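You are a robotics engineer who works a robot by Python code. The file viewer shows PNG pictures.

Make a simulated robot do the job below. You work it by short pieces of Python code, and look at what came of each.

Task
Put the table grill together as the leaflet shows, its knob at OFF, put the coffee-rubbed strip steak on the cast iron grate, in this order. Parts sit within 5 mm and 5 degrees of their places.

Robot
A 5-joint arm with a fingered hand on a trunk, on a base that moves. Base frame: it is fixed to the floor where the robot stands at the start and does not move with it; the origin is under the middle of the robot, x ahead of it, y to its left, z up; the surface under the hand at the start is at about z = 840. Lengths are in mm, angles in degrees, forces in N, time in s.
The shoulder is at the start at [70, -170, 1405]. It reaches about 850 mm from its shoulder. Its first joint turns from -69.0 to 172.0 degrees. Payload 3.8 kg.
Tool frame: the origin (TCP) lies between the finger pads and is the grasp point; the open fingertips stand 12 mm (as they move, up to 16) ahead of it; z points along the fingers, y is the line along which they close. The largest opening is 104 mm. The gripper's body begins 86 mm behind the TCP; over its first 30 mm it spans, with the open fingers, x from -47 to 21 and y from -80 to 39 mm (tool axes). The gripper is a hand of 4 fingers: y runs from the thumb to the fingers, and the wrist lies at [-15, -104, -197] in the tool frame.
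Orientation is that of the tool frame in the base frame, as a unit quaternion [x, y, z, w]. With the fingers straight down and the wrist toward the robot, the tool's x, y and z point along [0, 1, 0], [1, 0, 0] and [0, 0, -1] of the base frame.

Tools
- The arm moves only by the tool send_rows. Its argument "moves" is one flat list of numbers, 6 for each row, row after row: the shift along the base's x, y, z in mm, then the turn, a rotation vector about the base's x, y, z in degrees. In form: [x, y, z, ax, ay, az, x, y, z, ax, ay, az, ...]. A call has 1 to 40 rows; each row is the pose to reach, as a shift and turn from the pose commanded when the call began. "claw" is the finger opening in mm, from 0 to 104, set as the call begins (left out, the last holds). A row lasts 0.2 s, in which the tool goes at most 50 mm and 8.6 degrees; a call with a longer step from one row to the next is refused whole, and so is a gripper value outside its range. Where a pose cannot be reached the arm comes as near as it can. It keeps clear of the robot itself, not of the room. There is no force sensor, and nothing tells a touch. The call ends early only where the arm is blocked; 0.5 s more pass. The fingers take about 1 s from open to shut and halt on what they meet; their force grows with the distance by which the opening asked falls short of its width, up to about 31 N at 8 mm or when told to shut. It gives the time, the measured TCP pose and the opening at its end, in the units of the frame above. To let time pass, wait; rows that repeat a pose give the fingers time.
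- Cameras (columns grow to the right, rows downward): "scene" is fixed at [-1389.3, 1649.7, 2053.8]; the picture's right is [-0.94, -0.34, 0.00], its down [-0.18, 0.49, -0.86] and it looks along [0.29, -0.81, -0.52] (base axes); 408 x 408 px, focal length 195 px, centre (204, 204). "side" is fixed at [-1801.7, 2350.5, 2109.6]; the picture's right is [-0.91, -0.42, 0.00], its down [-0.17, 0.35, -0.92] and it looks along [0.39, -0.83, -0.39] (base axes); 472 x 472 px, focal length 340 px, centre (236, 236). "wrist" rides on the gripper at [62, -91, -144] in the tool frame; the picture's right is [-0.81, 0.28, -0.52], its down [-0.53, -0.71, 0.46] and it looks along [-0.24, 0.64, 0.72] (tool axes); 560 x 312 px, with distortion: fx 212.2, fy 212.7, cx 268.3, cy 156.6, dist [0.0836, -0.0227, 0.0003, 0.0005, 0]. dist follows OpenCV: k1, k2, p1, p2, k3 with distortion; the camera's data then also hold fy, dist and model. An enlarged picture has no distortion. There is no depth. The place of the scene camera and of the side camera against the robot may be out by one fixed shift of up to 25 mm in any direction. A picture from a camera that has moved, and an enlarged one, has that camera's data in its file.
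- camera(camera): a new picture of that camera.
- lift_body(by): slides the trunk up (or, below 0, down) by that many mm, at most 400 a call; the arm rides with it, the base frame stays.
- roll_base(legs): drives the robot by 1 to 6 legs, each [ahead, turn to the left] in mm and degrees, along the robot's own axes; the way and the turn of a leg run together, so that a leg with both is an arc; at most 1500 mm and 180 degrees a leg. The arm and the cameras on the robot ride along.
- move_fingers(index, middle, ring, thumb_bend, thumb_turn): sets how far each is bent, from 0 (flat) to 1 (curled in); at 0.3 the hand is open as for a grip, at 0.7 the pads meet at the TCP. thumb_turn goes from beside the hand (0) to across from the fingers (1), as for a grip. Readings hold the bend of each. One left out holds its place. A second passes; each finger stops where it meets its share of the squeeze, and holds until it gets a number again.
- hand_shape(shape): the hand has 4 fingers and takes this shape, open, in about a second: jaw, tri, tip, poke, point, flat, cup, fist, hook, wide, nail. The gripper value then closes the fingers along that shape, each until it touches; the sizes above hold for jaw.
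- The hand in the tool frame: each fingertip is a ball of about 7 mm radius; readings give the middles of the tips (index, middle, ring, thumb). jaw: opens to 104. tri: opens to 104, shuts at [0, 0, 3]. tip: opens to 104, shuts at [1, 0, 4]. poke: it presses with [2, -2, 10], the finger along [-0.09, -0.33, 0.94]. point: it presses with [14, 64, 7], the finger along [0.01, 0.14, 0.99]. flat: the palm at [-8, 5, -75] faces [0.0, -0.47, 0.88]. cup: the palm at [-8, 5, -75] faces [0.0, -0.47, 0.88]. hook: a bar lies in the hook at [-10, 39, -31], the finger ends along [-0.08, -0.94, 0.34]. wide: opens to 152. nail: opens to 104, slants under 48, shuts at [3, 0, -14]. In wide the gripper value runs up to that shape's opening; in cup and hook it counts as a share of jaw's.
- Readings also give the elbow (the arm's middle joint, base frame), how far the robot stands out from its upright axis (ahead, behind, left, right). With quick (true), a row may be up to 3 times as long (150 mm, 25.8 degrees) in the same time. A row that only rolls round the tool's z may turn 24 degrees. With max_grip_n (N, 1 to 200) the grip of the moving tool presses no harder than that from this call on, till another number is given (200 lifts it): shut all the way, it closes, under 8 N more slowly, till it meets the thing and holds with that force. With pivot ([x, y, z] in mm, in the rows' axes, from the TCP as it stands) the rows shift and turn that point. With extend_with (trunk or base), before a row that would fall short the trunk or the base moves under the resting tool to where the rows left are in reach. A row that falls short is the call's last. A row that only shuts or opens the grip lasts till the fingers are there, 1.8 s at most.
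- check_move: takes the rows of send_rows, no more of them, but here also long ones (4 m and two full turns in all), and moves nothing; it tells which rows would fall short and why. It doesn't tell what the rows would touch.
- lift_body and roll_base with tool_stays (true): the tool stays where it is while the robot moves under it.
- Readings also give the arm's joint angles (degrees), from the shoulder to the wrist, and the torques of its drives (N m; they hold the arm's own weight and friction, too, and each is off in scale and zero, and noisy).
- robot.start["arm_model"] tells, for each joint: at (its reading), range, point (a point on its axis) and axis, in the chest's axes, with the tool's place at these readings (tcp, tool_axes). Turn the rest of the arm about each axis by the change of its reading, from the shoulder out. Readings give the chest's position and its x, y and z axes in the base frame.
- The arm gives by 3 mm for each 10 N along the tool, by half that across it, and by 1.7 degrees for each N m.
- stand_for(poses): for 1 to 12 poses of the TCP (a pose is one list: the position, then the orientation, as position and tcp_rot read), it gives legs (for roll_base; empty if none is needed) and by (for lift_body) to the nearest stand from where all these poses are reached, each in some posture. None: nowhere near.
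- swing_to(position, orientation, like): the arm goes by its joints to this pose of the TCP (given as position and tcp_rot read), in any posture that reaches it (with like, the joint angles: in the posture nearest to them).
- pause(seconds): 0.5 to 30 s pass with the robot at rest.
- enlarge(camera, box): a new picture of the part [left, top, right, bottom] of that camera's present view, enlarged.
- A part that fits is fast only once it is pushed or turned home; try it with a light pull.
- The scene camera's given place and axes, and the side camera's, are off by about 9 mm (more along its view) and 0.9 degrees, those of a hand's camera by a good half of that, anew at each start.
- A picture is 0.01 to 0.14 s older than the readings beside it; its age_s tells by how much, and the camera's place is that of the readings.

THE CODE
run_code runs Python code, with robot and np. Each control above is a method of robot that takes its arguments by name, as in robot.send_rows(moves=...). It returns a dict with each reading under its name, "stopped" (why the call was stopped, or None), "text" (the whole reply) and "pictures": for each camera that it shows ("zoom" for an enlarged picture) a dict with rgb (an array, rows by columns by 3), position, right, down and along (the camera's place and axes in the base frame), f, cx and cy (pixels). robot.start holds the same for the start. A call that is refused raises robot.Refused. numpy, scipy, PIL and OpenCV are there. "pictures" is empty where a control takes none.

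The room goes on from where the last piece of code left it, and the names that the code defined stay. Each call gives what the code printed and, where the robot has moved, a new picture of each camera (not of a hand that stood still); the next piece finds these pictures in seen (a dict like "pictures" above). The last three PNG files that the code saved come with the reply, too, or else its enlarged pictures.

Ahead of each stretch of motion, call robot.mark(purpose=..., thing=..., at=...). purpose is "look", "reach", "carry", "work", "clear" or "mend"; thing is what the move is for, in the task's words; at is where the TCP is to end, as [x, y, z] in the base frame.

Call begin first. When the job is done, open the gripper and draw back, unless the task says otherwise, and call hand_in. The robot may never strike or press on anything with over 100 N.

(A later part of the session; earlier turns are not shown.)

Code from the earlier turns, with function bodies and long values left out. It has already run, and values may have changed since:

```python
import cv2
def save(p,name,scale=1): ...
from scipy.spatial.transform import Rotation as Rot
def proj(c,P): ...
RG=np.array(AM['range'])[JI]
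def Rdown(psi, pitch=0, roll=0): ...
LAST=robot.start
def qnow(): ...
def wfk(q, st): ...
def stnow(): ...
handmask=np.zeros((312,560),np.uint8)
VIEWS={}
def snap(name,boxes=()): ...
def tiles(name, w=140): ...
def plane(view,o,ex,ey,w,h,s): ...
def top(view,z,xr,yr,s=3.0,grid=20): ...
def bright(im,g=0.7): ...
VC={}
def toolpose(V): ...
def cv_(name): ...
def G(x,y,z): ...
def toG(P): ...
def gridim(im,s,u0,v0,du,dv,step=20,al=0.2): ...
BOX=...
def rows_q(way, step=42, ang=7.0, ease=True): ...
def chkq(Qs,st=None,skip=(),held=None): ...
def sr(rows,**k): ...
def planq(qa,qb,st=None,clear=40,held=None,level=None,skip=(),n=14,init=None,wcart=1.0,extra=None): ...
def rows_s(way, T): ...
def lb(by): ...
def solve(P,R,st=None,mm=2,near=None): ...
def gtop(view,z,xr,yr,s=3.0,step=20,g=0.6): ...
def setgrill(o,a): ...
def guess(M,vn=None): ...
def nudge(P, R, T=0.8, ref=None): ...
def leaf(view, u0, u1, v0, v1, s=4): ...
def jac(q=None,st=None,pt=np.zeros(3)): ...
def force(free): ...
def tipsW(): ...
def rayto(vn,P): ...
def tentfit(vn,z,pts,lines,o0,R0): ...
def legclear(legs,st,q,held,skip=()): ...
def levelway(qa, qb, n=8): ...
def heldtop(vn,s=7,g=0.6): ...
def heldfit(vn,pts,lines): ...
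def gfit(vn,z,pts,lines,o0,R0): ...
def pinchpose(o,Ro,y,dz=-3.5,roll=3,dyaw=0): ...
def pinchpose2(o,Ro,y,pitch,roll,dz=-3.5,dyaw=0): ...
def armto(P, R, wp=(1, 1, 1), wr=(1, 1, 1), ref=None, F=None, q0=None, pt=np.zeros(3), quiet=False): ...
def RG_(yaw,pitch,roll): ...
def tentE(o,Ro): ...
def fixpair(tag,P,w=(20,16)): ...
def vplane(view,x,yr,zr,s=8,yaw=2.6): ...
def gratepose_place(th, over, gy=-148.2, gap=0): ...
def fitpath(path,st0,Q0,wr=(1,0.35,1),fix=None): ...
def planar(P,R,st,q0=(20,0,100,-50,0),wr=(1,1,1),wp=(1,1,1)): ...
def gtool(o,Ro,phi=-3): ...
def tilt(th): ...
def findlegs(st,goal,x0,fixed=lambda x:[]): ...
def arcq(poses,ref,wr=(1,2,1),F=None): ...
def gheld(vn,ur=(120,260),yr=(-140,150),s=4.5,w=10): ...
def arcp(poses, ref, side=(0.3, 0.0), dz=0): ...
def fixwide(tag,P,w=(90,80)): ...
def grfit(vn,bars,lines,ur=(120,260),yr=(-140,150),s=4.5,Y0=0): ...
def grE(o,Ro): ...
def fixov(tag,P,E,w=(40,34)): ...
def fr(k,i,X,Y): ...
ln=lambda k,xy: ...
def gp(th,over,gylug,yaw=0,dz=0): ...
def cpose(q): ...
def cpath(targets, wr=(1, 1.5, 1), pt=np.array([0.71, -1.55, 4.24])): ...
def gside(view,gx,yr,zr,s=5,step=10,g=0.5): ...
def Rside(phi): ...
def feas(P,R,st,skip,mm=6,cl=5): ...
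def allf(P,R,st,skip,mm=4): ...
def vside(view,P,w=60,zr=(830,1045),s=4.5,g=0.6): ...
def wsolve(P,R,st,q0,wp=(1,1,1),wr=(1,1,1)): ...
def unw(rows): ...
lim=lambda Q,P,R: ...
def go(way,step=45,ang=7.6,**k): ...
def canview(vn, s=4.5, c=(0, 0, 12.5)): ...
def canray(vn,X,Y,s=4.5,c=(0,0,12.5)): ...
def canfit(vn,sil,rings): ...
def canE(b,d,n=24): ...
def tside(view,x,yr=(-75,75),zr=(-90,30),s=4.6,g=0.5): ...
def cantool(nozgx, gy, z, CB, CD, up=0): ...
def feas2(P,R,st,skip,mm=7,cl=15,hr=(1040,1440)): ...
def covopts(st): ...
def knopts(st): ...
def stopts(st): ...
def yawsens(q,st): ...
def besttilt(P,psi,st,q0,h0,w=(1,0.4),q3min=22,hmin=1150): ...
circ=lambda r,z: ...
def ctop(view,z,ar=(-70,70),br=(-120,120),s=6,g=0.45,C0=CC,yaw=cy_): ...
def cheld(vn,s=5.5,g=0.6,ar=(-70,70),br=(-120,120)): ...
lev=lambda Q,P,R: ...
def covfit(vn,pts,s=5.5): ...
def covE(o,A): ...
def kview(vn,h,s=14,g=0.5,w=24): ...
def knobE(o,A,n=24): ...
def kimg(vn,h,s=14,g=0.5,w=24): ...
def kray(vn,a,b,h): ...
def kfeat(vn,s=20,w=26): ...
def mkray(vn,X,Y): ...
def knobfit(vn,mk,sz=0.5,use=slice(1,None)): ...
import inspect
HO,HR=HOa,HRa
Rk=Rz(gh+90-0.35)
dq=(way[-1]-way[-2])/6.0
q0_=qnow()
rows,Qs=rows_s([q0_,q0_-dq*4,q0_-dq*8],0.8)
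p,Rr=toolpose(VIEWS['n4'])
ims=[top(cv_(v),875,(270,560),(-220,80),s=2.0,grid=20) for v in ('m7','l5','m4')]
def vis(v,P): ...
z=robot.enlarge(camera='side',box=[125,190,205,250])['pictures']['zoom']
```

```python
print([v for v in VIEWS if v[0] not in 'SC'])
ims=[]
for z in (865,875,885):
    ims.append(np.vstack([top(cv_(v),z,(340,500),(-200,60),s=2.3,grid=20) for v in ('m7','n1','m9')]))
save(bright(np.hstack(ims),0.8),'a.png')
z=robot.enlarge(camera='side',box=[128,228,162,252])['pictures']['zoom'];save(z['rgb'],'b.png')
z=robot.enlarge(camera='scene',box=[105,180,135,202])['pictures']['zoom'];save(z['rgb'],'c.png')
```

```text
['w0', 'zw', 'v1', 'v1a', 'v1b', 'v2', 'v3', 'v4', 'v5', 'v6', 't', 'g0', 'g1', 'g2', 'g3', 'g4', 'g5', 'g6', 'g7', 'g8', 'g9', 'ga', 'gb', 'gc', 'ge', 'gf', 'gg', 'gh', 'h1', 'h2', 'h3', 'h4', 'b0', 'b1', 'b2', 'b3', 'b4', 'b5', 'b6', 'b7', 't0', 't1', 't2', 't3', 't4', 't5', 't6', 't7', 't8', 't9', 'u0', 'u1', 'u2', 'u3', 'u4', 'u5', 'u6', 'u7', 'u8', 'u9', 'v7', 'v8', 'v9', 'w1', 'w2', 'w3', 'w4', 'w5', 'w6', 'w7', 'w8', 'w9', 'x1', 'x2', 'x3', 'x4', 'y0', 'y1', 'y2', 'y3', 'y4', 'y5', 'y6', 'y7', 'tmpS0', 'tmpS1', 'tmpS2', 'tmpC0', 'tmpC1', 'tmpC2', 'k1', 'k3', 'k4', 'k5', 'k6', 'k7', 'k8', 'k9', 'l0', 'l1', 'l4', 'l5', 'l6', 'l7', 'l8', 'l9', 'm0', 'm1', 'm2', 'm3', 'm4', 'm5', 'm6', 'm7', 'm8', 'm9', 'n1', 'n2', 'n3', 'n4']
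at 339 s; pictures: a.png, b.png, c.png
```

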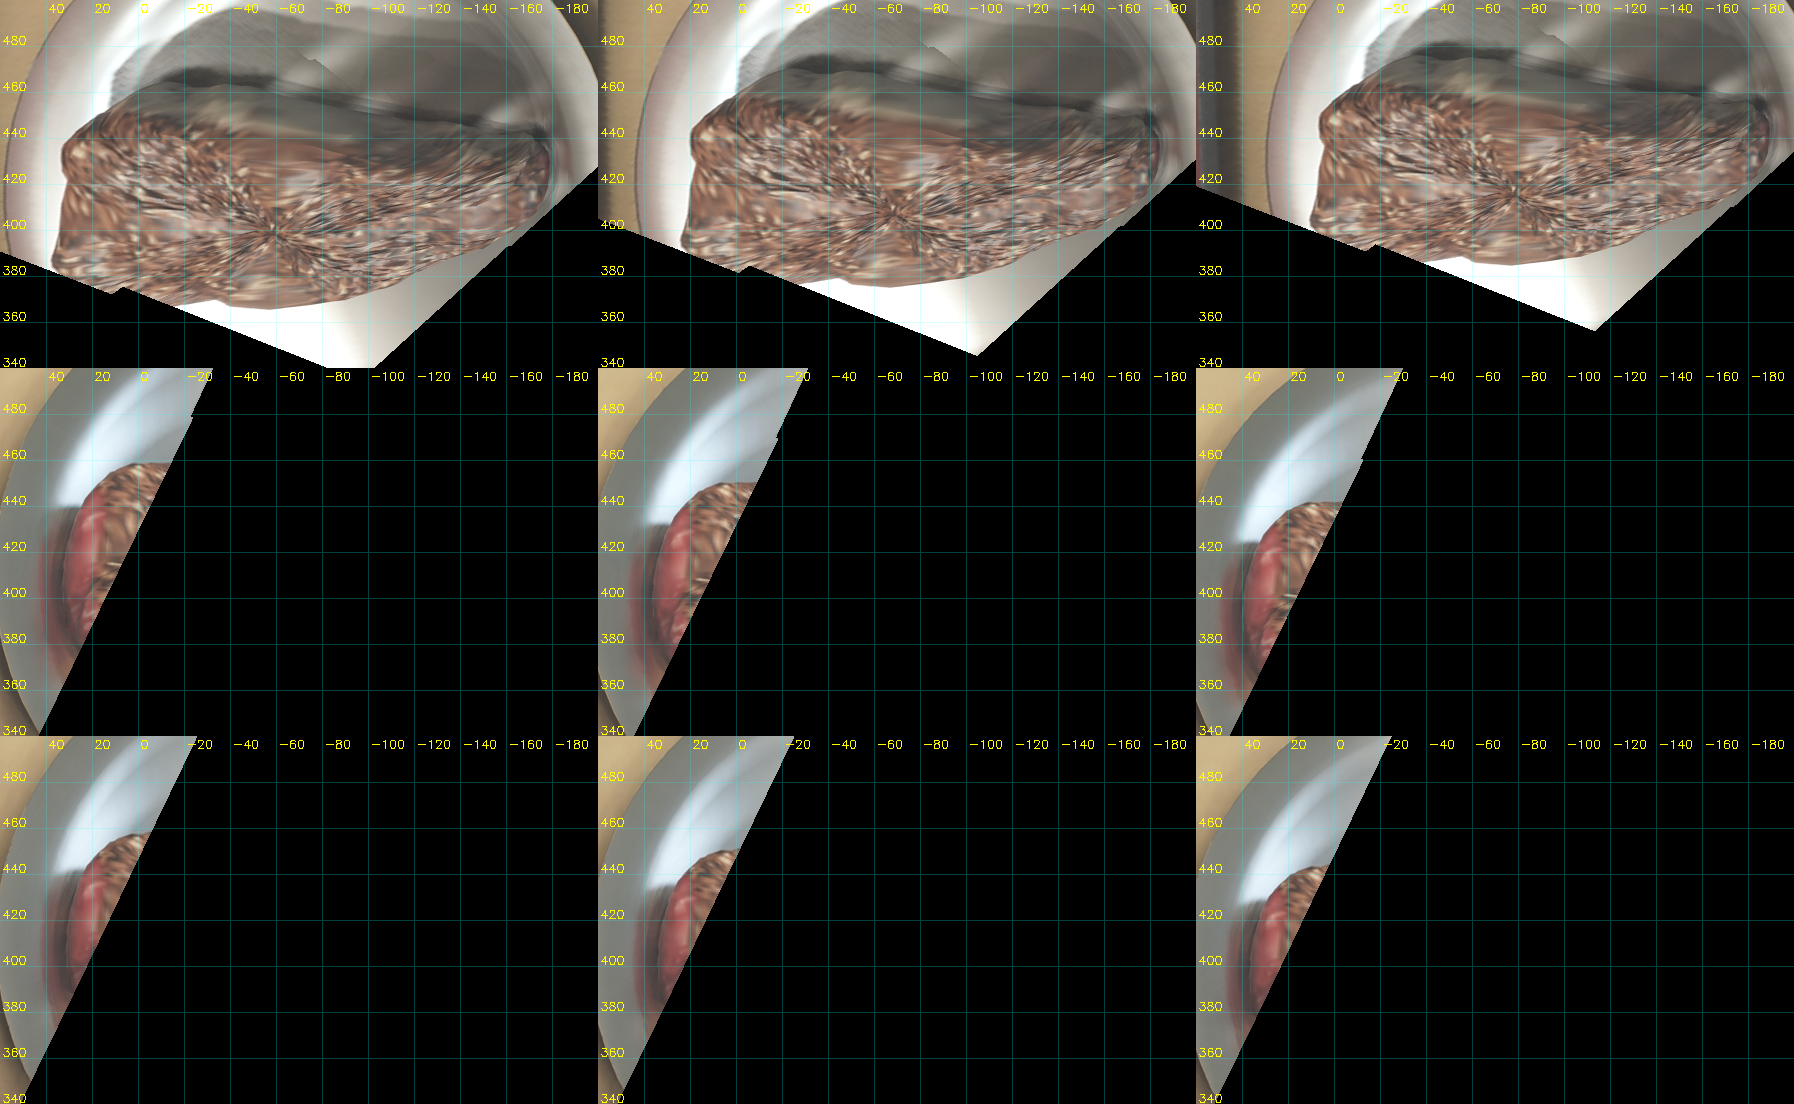

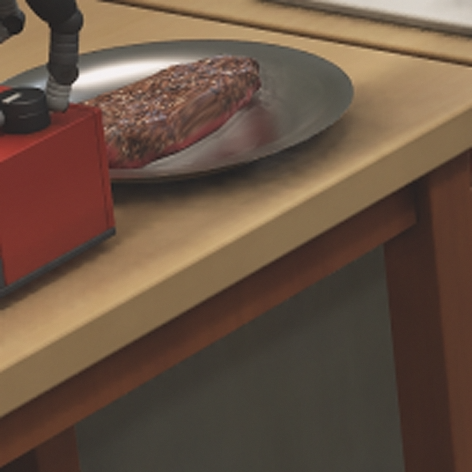

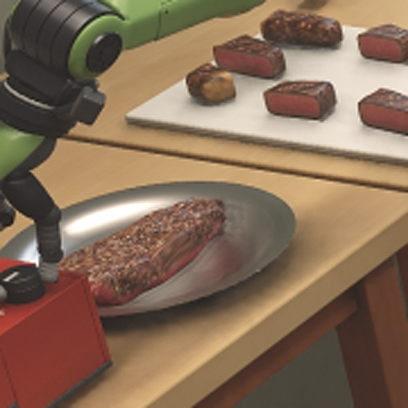

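```python
st=stnow()
for pi in (0,5,10):
    for ps in (-10,-5,0,5):
        print('pick',pi,ps,allf(np.array([408,-62,862.]),Rdown(ps,pi,0),st,('steak','plate')))
    for ps in (0,20,30,40,50,60,75,90):
        print('  place',pi,ps,allf(G(130,-148,958),Rdown(ps,pi,0),st,()))
print(BOX['steak'],BOX['plate'],BOX['grate'])
```

```text
pick 0 -10 [([-22, 38, 112, -99, 110], 1365, 60, 112)]
pick 0 -5 [([-24, 39, 114, -96, 108], 1363, 60, 113)]
pick 0 0 [([-26, 40, 115, -93, 105], 1362, 60, 115)]
pick 0 5 [([-29, 42, 116, -89, 103], 1361, 60, 118)]
  place 0 0 []
  place 0 20 []
  place 0 30 []
  place 0 40 []
  place 0 50 [([50, 23, 45, -63, 25], 1330, 56, 93), ([63, 25, 59, -88, 19], 1140, 51, 108)]
  place 0 60 [([84, 25, 47, -95, 4], 989, 10, 114)]
  place 0 75 [([109, 25, 12, -83, -13], 915, 56, 105)]
  place 0 90 []
pick 5 -10 []
pick 5 -5 [([-25, 44, 124, -108, 109], 1301, 62, 127)]
pick 5 0 [([-27, 46, 125, -104, 108], 1301, 62, 130)]
pick 5 5 [([-30, 48, 126, -100, 107], 1303, 62, 133)]
  place 5 0 []
  place 5 20 []
  place 5 30 []
  place 5 40 []
  place 5 50 []
  place 5 60 [([84, 25, 53, -95, 4], 963, -6, 114)]
  place 5 75 []
  place 5 90 []
pick 10 -10 []
pick 10 -5 []
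pick 10 0 []
pick 10 5 [([-30, 53, 134, -110, 109], 1249, 64, 147)]
  place 10 0 []
  place 10 20 []
  place 10 30 []
  place 10 40 []
  place 10 50 []
  place 10 60 [([83, 25, 59, -95, 4], 940, -20, 114)]
  place 10 75 []
  place 10 90 []
(array([0., 0., 0.]), array([[1., 0., 0.],
       [0., 1., 0.],
       [0., 0., 1.]]), [372, -160, 840], [460, 28, 885]) (array([0., 0., 0.]), array([[1., 0., 0.],
       [0., 1., 0.],
       [0., 0., 1.]]), [283, -205, 840], [550, 62, 862]) (array([292.46, 498.28,   0.  ]), array([[ 1.  , -0.04,  0.  ],
       [ 0.04,  1.  ,  0.  ],
       [ 0.  ,  0.  ,  1.  ]]), array([   8., -288.,  840.]), array([251.,  -8., 941.]))
at 339 s; pictures: none, as the robot has not moved
```

```python
ref=toolpose(VIEWS['n4']);p0,R0n=ref
q0_=qnow();way=[q0_]+[armto(p0+[0,0,dz],R0n,wp=(3,3,1),wr=(1,1,0.4),ref=ref) for dz in (15,40)]
rows,Qs=rows_s(way,0.8)
rows=np.vstack([np.zeros((2,6)),rows])
robot.mark(purpose='clear',thing='knob',at=[round(float(v)) for v in p0+[0,0,40]])
r=sr(unw(rows),claw=46)
snap('n5');tiles('n5')
save(gtop(cv_('n5'),940,(-10,70),(-410,-280),s=10,step=5),'a.png')
save(gtop(cv_('n5'),962.3,(-10,70),(-410,-280),s=10,step=5),'b.png')
print(RG)
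```

```text
q [  3.6  22.5  95.6 -75.2  45.9] err [-0.   0.  -0.  -0.  -0.3 -0.7]
q [  4.2  23.4  99.8 -80.4  46.9] err [-0.   0.  -0.  -0.  -0.8 -2. ]
{'stopped': None, 'time_s': 341.6, 'position': [329.3, 151.8, 998.6], 'width': 47.0, 'joint angles': [4.6, 23.3, 0.0, 99.7, 0.0, -80.5, 46.8], 'robot x, y, heading': [-32.6, -321.8, 88.3], 'chest position': [-33.8, -320.6, 1472.3], 'joint torques': [9.19, 3.83, 1.6, 5.08, -0.16, 0.33, -0.04]}
[[ -66.  170.]
 [ -23.  147.]
 [   2.  144.]
 [-115.  115.]
 [-172.  172.]]
at 342 s; pictures: scene, wrist, side, a.png, b.png
```

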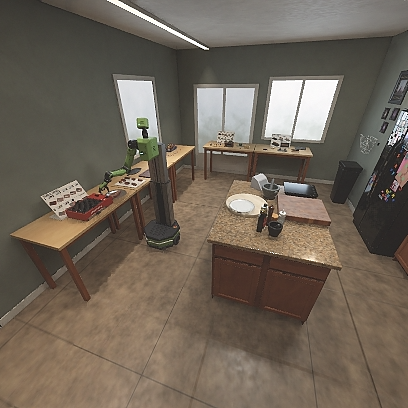

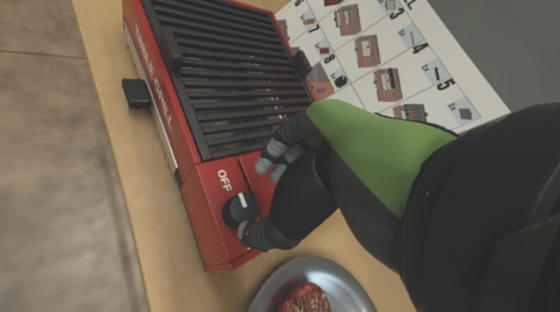

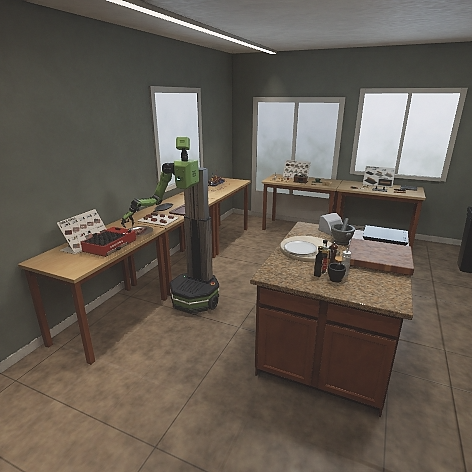

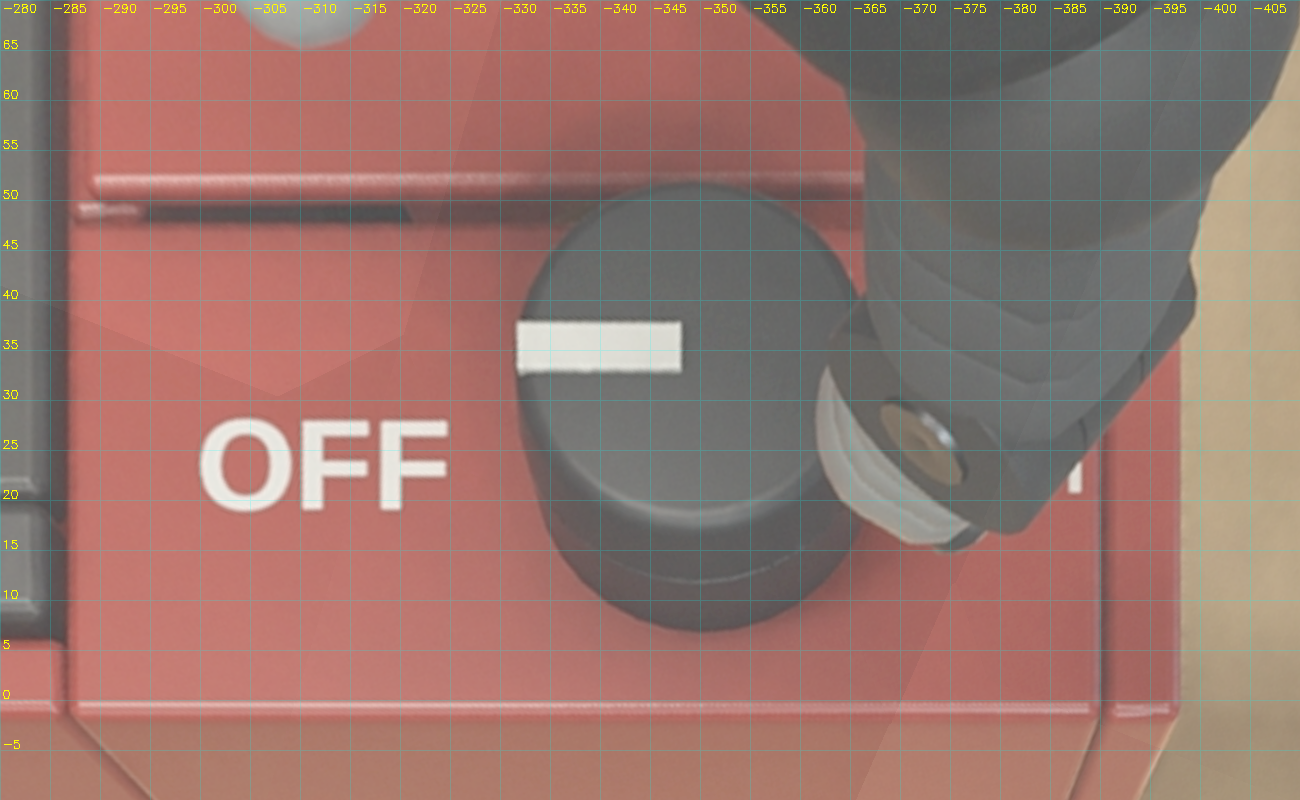

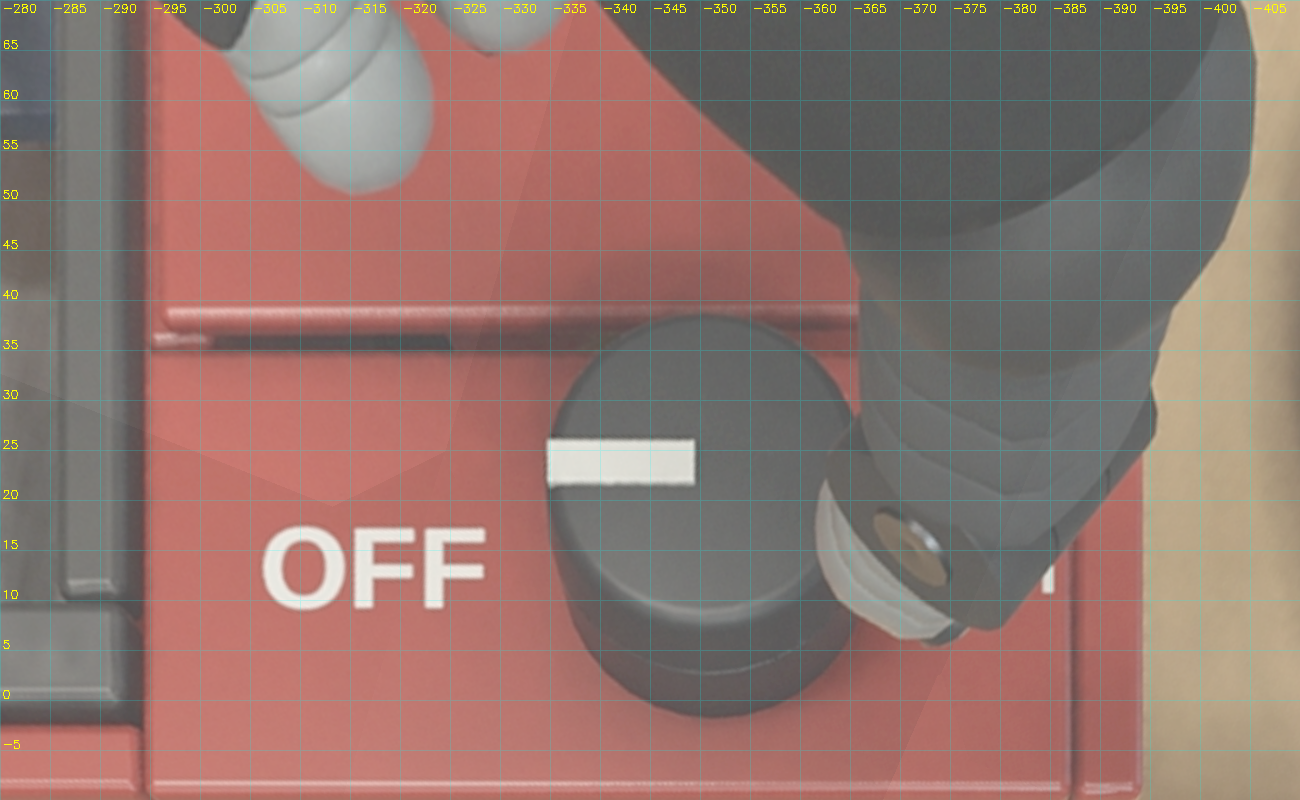

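```python
st=stnow();BOX['stem']=(BOX['grate'][0],BOX['grate'][1],np.array([7,-368,940.]),np.array([42,-334,963.]))
Pp=np.array([408,-62,862.])
for pi in (2,3,4):
    q,h=solve(Pp,Rdown(-4,pi,0));print(pi,q.round(1),round(h),wfk(q,st)[0].round(0))
qp,hp=solve(Pp,Rdown(-4,3,0))
lim=lambda Q,P,R:np.maximum(0,998-P[:,2])*3
way=planq(qnow(),qp,st,clear=40,extra=lim,wcart=0.6)
rows,Qs=rows_q(way,step=45,ang=7.6);chkq(Qs)
print(np.array([wfk(q,st)[0] for q in Qs]).round(0))
print(robot.check_move(moves=[round(float(v),3) for v in np.ravel(unw(rows))])['text'][:600])
```

```text
2 [ -25.    41.4  118.6 -100.6  107.9] 1336 [408. -62. 999.]
3 [ -25.1   42.4  120.6 -103.   108.2] 1323 [ 408.  -62. 1011.]
4 [ -25.    43.4  122.6 -105.3  108.5] 1311 [ 408.  -62. 1023.]
n 8 arm (90.4, 'stem') tips/held (38.2, 'stem') self 91 margin 12.0 end [ 408.1  -61.9 1011.1]
[[ 340.  142. 1015.]
 [ 353.  110. 1017.]
 [ 365.   79. 1015.]
 [ 376.   48. 1013.]
 [ 386.   16. 1012.]
 [ 395.  -15. 1011.]
 [ 404.  -47. 1011.]
 [ 408.  -62. 1011.]]
every row is in reach
fingertips at the last pose, as now bent (base frame): [[438.0, -57.0, 1008.0], [437.0, -75.0, 1008.0], [397.0, -88.0, 1065.0], [377.0, -62.0, 1006.0]]
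at 342 s; pictures: scene, wrist, side
```

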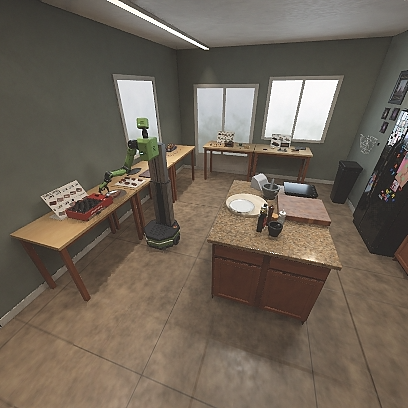

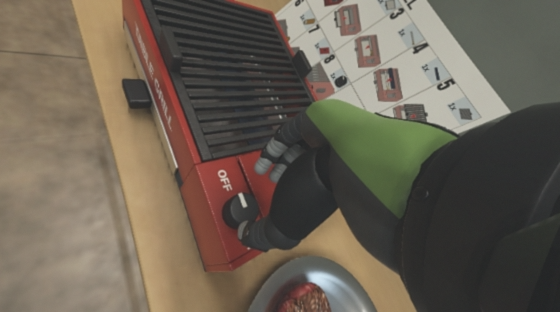

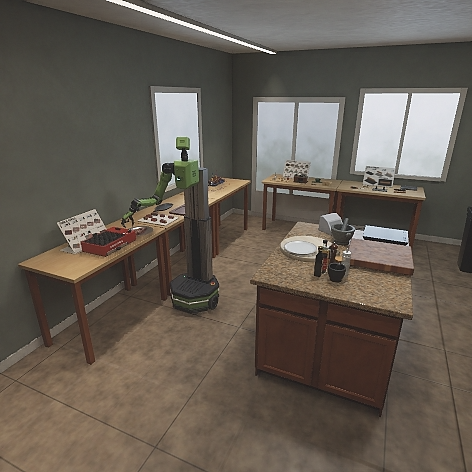

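```python
robot.mark(purpose='reach',thing='coffee-rubbed strip steak',at=[408,-62,862])
rows,Qs=rows_q(way,step=36,ang=7.0)
r=sr(unw(rows),claw=104)
snap('s1');tiles('s1');print(LAST['fingertips'])
ims=[top(cv_('s1'),z,(320,520),(-200,60),s=3.0,grid=20) for z in (848,875)]
save(bright(np.hstack(ims),0.8),'a.png')
```

```text
{'stopped': None, 'time_s': 343.9, 'position': [408.4, -64.1, 1010.6], 'width': 98.4, 'joint angles': [-25.3, 42.5, 0.0, 120.8, 0.0, -102.9, 108.2], 'robot x, y, heading': [-32.6, -321.8, 88.3], 'chest position': [-33.7, -320.7, 1472.3], 'joint torques': [2.42, 6.51, 1.4, 3.67, -0.11, -0.35, 0.02]}
[[9.5, 58.2, 3.2], [-9.1, 58.8, 4.0], [-25.2, -7.4, -54.3], [-0.6, -60.1, 0.8]]
at 344 s; pictures: scene, wrist, side, a.png
```

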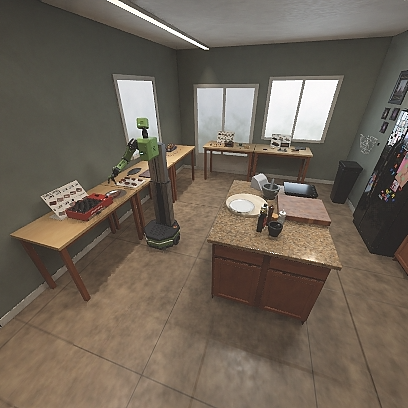

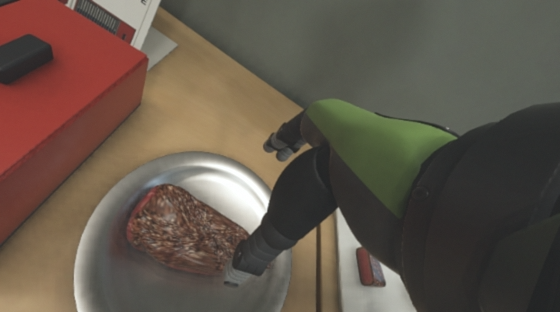

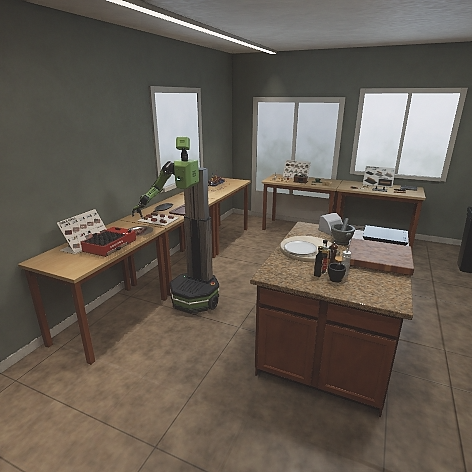

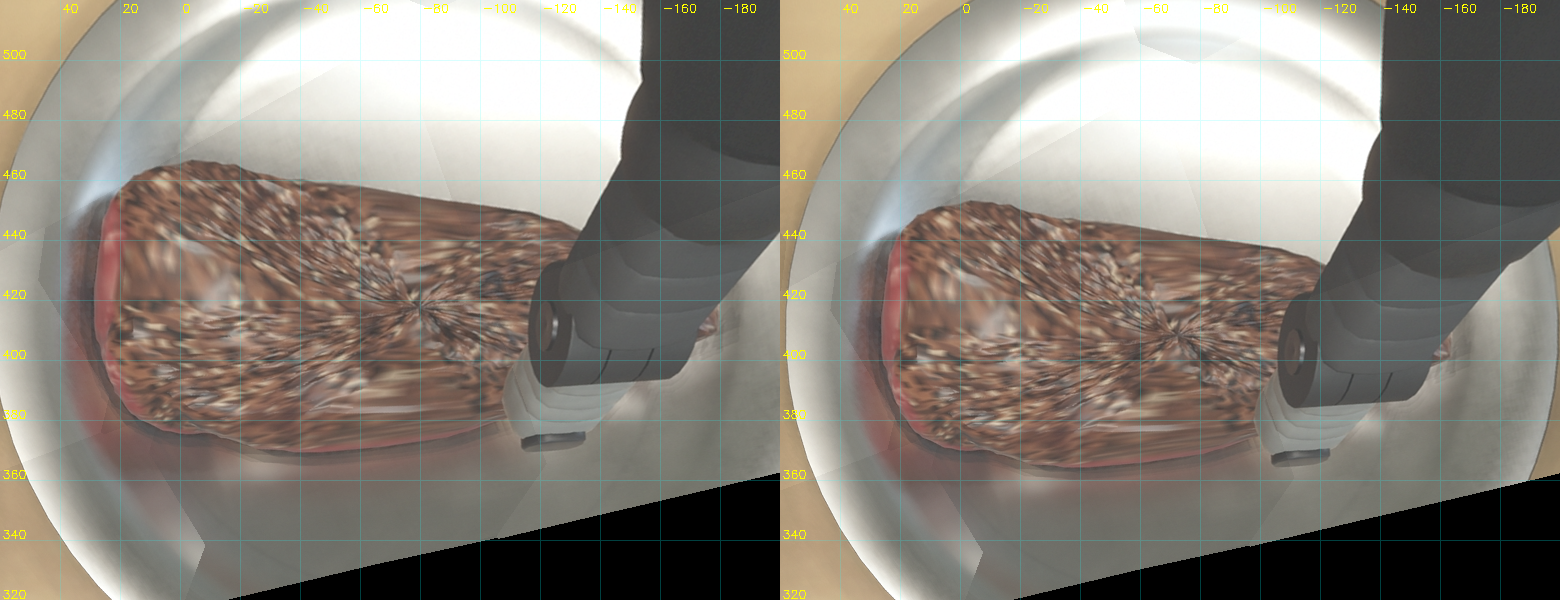

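```python
p,Rr=toolpose(VIEWS['s1']);print(p.round(1),Rr.round(3),wfk(qnow(),stnow())[0].round(1))
T=np.array(LAST['fingertips'],float)@Rr.T+p;print((T+[0,0,864-p[2]]).round(1))
ims=[top(cv_(v),z,(320,520),(-200,60),s=3.0,grid=20) for v,z in (('m7',846),('s1',862))]
save(bright(np.hstack(ims),0.7),'a.png')
z=robot.enlarge(camera='side',box=[128,226,162,252])['pictures']['zoom'];save(z['rgb'],'b.png')
```

```text
[ 408.7  -64.3 1010.9] [[ 0.07  1.    0.05]
 [ 1.   -0.07 -0.01]
 [-0.    0.05 -1.  ]] [ 408.1  -62.8 1011.3]
[[467.5 -58.6 863.9]
 [466.9 -77.2 863.1]
 [396.8 -88.7 917.9]
 [348.8 -61.  860. ]]
at 344 s; pictures: a.png, b.png
```

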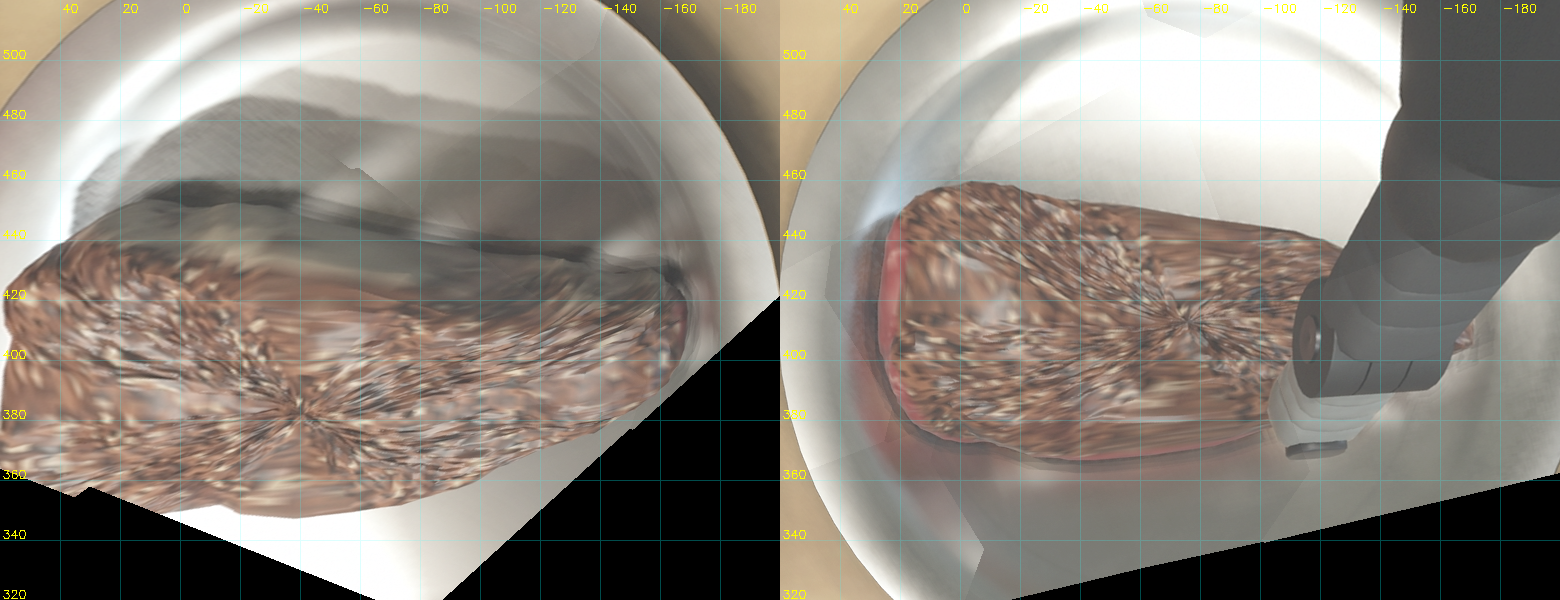

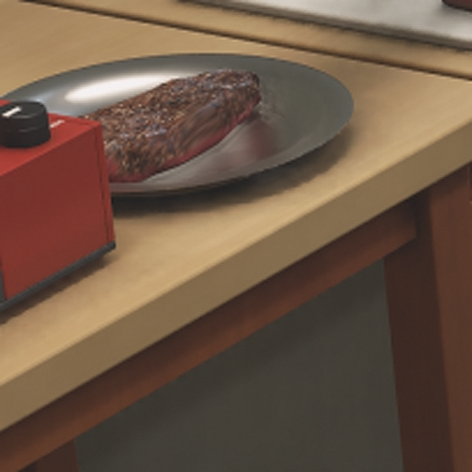

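```python
r=lb(-146.5)
snap('s2');tiles('s2');p,Rr=toolpose(VIEWS['s2']);print(p.round(1),(np.array(LAST['fingertips'],float)@Rr.T+p).round(1))
z=robot.enlarge(camera='side',box=[128,222,162,252])['pictures']['zoom'];save(z['rgb'],'b.png')
z=robot.enlarge(camera='wrist',box=[120,90,380,312])['pictures']['zoom'];save(bright(z['rgb'],0.7),'a.png')
```

```text
{'stopped': None, 'time_s': 346.1, 'position': [405.7, -62.6, 864.9], 'width': 98.4, 'joint angles': [-25.1, 42.2, 0.0, 120.5, 0.0, -102.7, 108.1], 'robot x, y, heading': [-32.6, -321.8, 88.3], 'chest position': [-34.0, -321.1, 1327.7], 'joint torques': [1.23, 6.15, 1.42, 3.65, -0.14, -0.27, -0.02]}
[405.9 -63.2 864.9] [[464.7 -57.7 864.6]
 [464.1 -76.3 863.8]
 [394.2 -87.7 918.8]
 [346.  -59.8 861.2]]
at 346 s; pictures: scene, wrist, side, b.png, a.png
```

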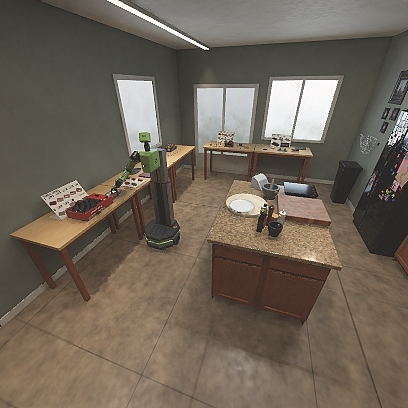

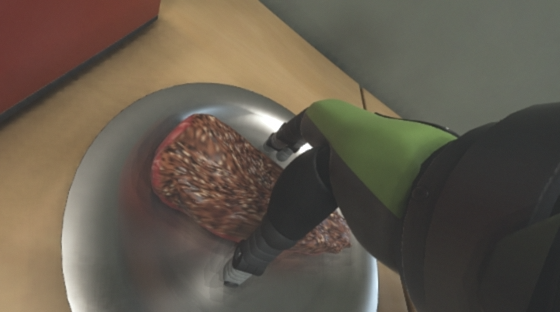

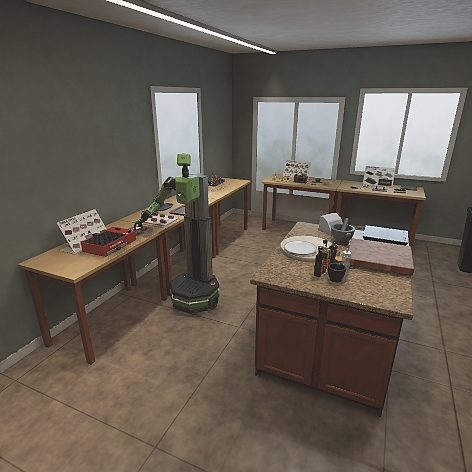

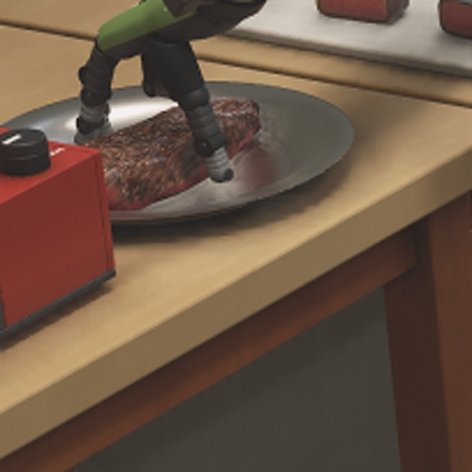

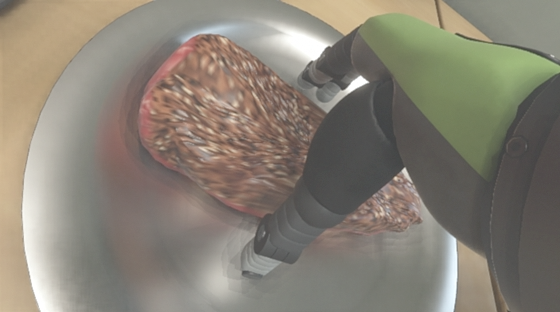

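```python
r=sr(np.zeros((1,6)),claw=0,max_grip_n=18)
snap('s3');tiles('s3');p,Rr=toolpose(VIEWS['s3']);print(p.round(1),LAST['fingertips'],(np.array(LAST['fingertips'],float)@Rr.T+p).round(1))
z=robot.enlarge(camera='side',box=[128,222,162,252])['pictures']['zoom'];save(z['rgb'],'b.png')
ims=[top(cv_(v),875,(320,520),(-200,60),s=3.0,grid=20) for v in ('s2','s3')]
save(bright(np.hstack(ims),0.7),'a.png')
```

```text
{'stopped': None, 'time_s': 347.4, 'position': [407.6, -62.4, 863.7], 'width': 68.0, 'joint angles': [-25.1, 42.2, 0.0, 120.5, 0.0, -102.6, 108.1], 'robot x, y, heading': [-32.6, -321.8, 88.3], 'chest position': [-33.6, -320.9, 1327.7], 'joint torques': [2.02, 7.12, 1.56, 4.05, -0.14, -0.29, -0.03]}
[408.2 -62.6 863.8] [[8.9, 44.5, 3.6], [-8.9, 43.0, 3.8], [-25.2, -7.4, -54.3], [-0.2, -40.1, 2.9]] [[453.3 -56.6 862.4]
 [450.6 -74.3 862.1]
 [396.5 -87.  917.6]
 [368.4 -60.1 858.9]]
at 347 s; pictures: scene, wrist, side, b.png, a.png
```

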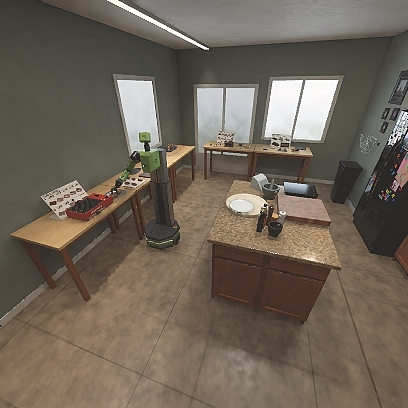

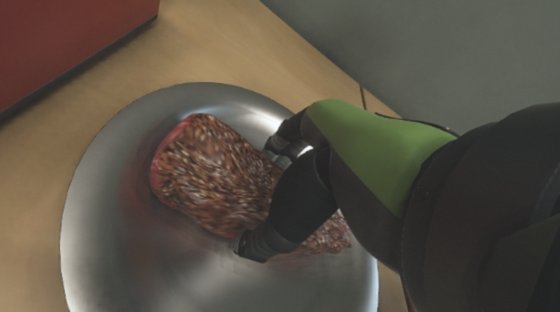

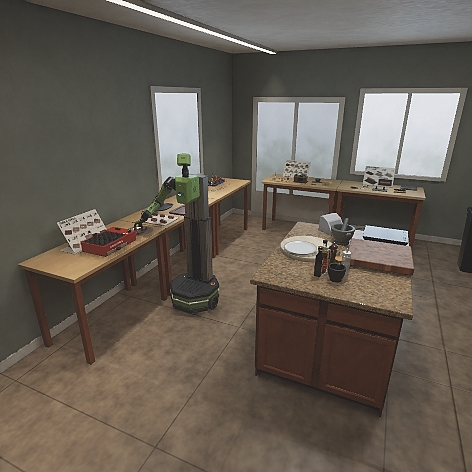

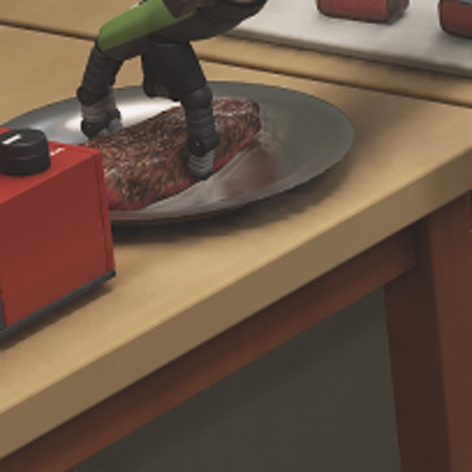

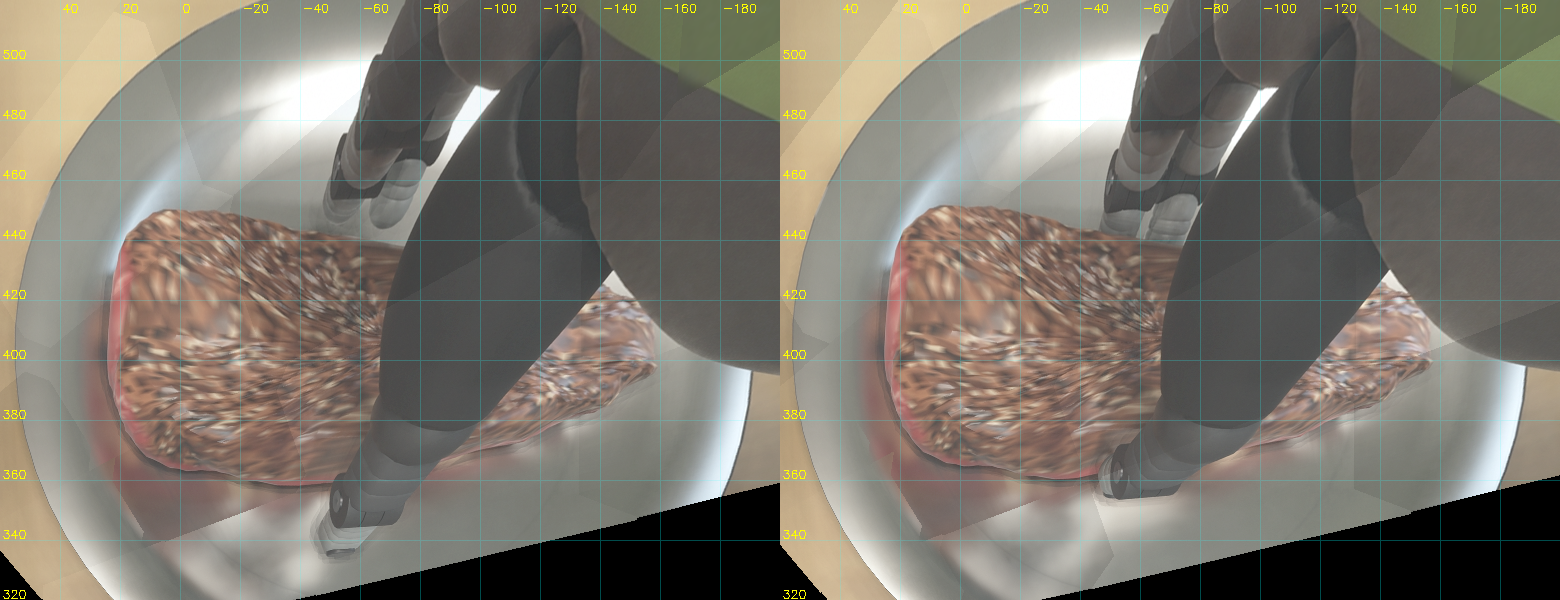

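```python
robot.mark(purpose='carry',thing='coffee-rubbed strip steak',at=[round(float(v)) for v in G(130,-155,958)])
r=lb(25)
snap('s4');tiles('s4');p,Rr=toolpose(VIEWS['s4']);print(p.round(1),LAST['fingertips'])
z=robot.enlarge(camera='side',box=[128,222,162,252])['pictures']['zoom'];save(z['rgb'],'b.png')
def sview(vn,zt=-12,s=3.0):
    p,R=toolpose(VIEWS[vn]);return gridim(bright(plane(cv_(vn),p+R@[120,80,zt],-R[:,0],-R[:,1],240,160,s),0.7),s,120,80,-1,-1,20)
save(np.hstack([sview('s3'),sview('s4')]),'a.png')
```

```text
{'stopped': None, 'time_s': 348.4, 'position': [408.8, -62.7, 888.2], 'width': 53.9, 'joint angles': [-25.2, 42.5, 0.0, 120.9, 0.0, -103.0, 108.3], 'robot x, y, heading': [-32.6, -321.8, 88.3], 'chest position': [-32.6, -320.5, 1348.5], 'joint torques': [1.94, 6.28, 1.52, 4.31, -0.13, -0.46, -0.06]}
[408.7 -63.  888.6] [[9.2, 30.0, 4.2], [-8.8, 31.1, 3.9], [-25.2, -7.4, -54.3], [-0.2, -40.1, 2.9]]
at 350 s; pictures: scene, wrist, side, b.png, a.png
```

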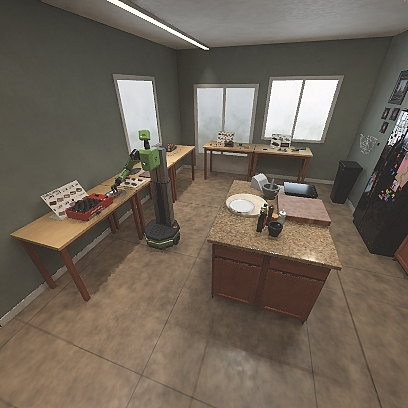

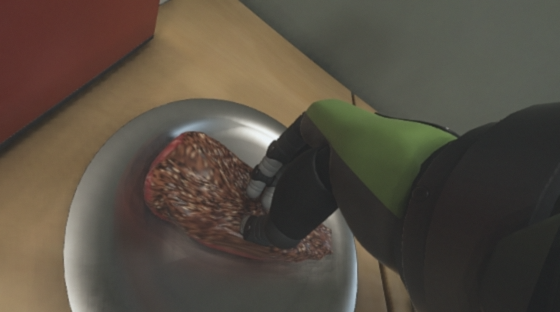

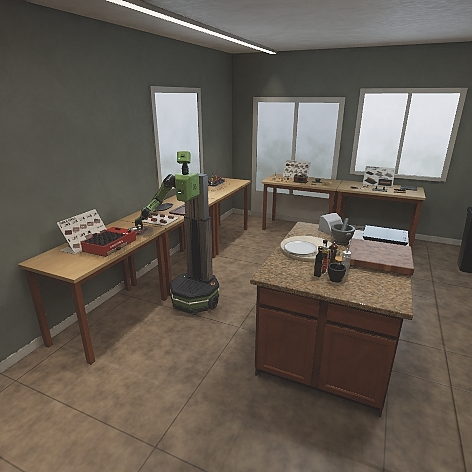

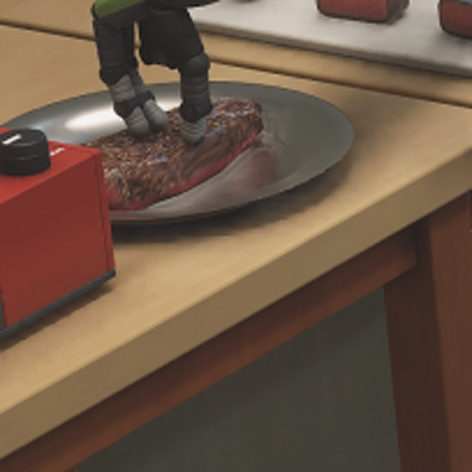

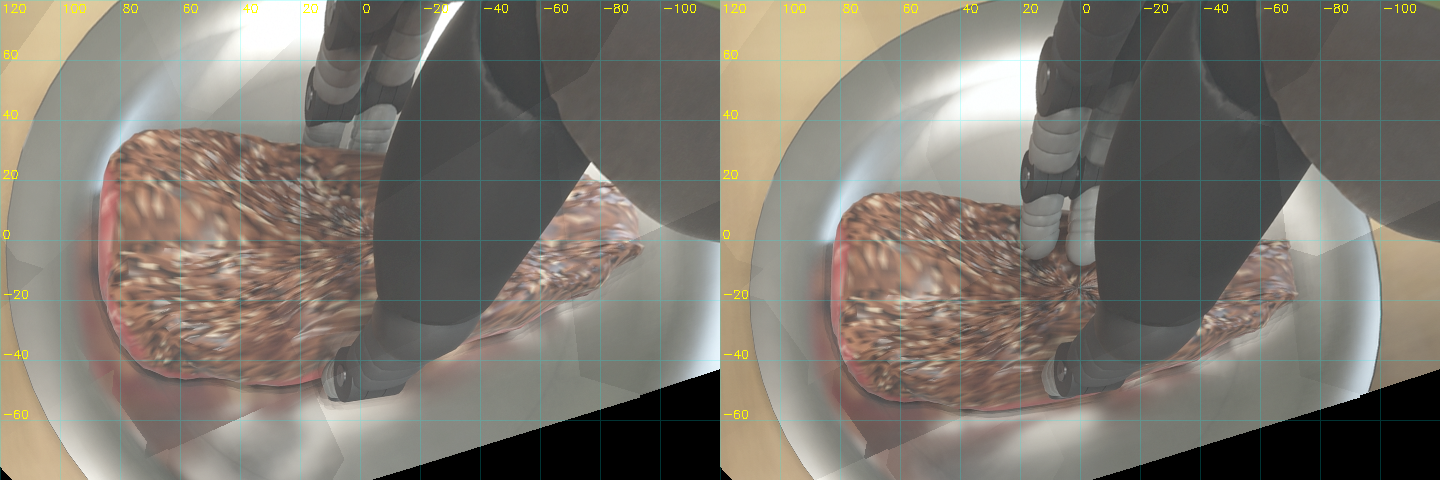

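```python
r=robot.camera(camera='wrist');print(r['text'][:900])
from scipy.ndimage import uniform_filter,gaussian_filter
def slab(v,z,xr,yr,s):
    im=plane(cv_(v),[xr[1],yr[1],z],[0,-1,0],[-1,0,0],yr[1]-yr[0],xr[1]-xr[0],s).astype(float).mean(2);return im
def sweep(va,vb,xr,yr,zs,s=4,win=(9,41)):
    C=[]
    for z in zs:
        a=slab(va,z,xr,yr,s);b=slab(vb,z,xr,yr,s)
        a=gaussian_filter(a,1.0);b=gaussian_filter(b,1.0)
        a=a-gaussian_filter(a,8);b=b-gaussian_filter(b,8)
        C.append(uniform_filter(a*b,win)/np.sqrt(uniform_filter(a*a,win)*uniform_filter(b*b,win)+1e-3))
    return np.array(C)
zs=np.arange(890,836,-0.5);xr=(355,465);yr=(-60,10)
C=sweep('s1','s2',xr,yr,zs)
ims=[]
for y in (0,-15,-28,-40):
    j=int((yr[1]-y)*4);im=np.clip(C[:,::-1,j-12:j+12].mean(2),0,1)**2*255
    im=cv2.resize(im.astype(np.uint8),(880,8*54),interpolation=cv2.INTER_LINEAR);ims.append(gridim(np.dstack([im]*3),8,xr[0],890,1,-1,10))
save(np.vstack([np.hstack(ims[:2]),np.hstack(ims[2:])]),'a.png')
```

```text
taken
at 351 s; pictures: a.png
```

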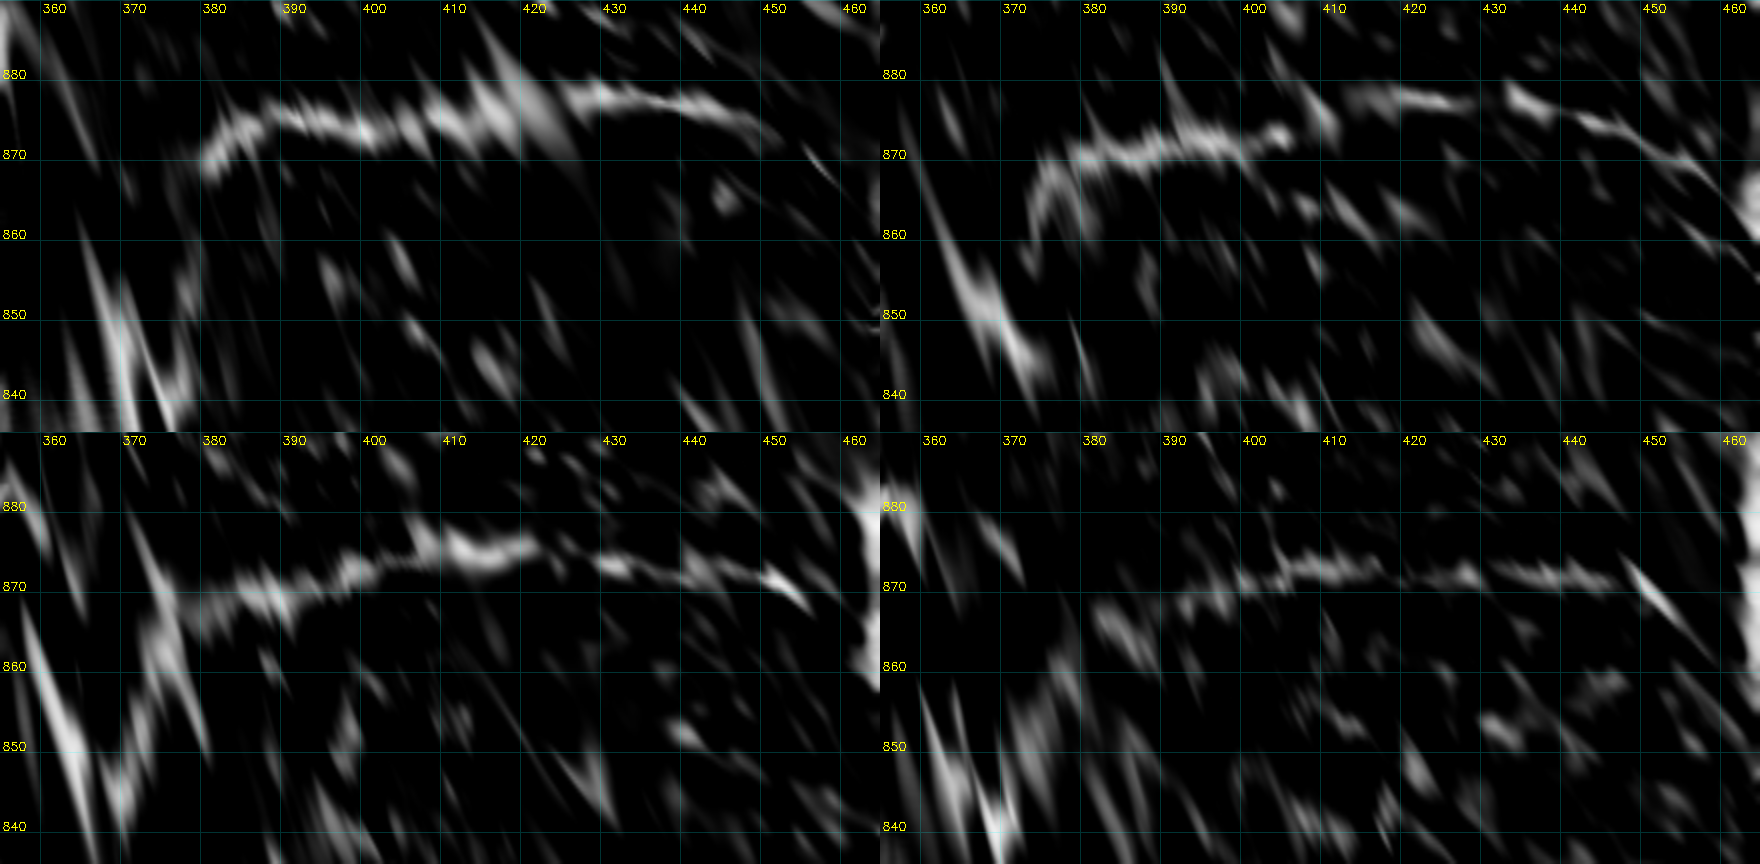

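```python
snap('s5');tiles('s5')
print(list(VC.keys()))
ims=[top(cv_(v),860,(270,570),(-220,80),s=2.0,grid=20) for v in ('s1','s2','s5','m7','l5','n5')]
save(bright(np.vstack([np.hstack(ims[:3]),np.hstack(ims[3:])]),0.8),'a.png')
```

```text
['v1', 'v2', 'v3', 'w0', 'C0', 'S0', 'v4', 'v6']
at 351 s; pictures: a.png
```

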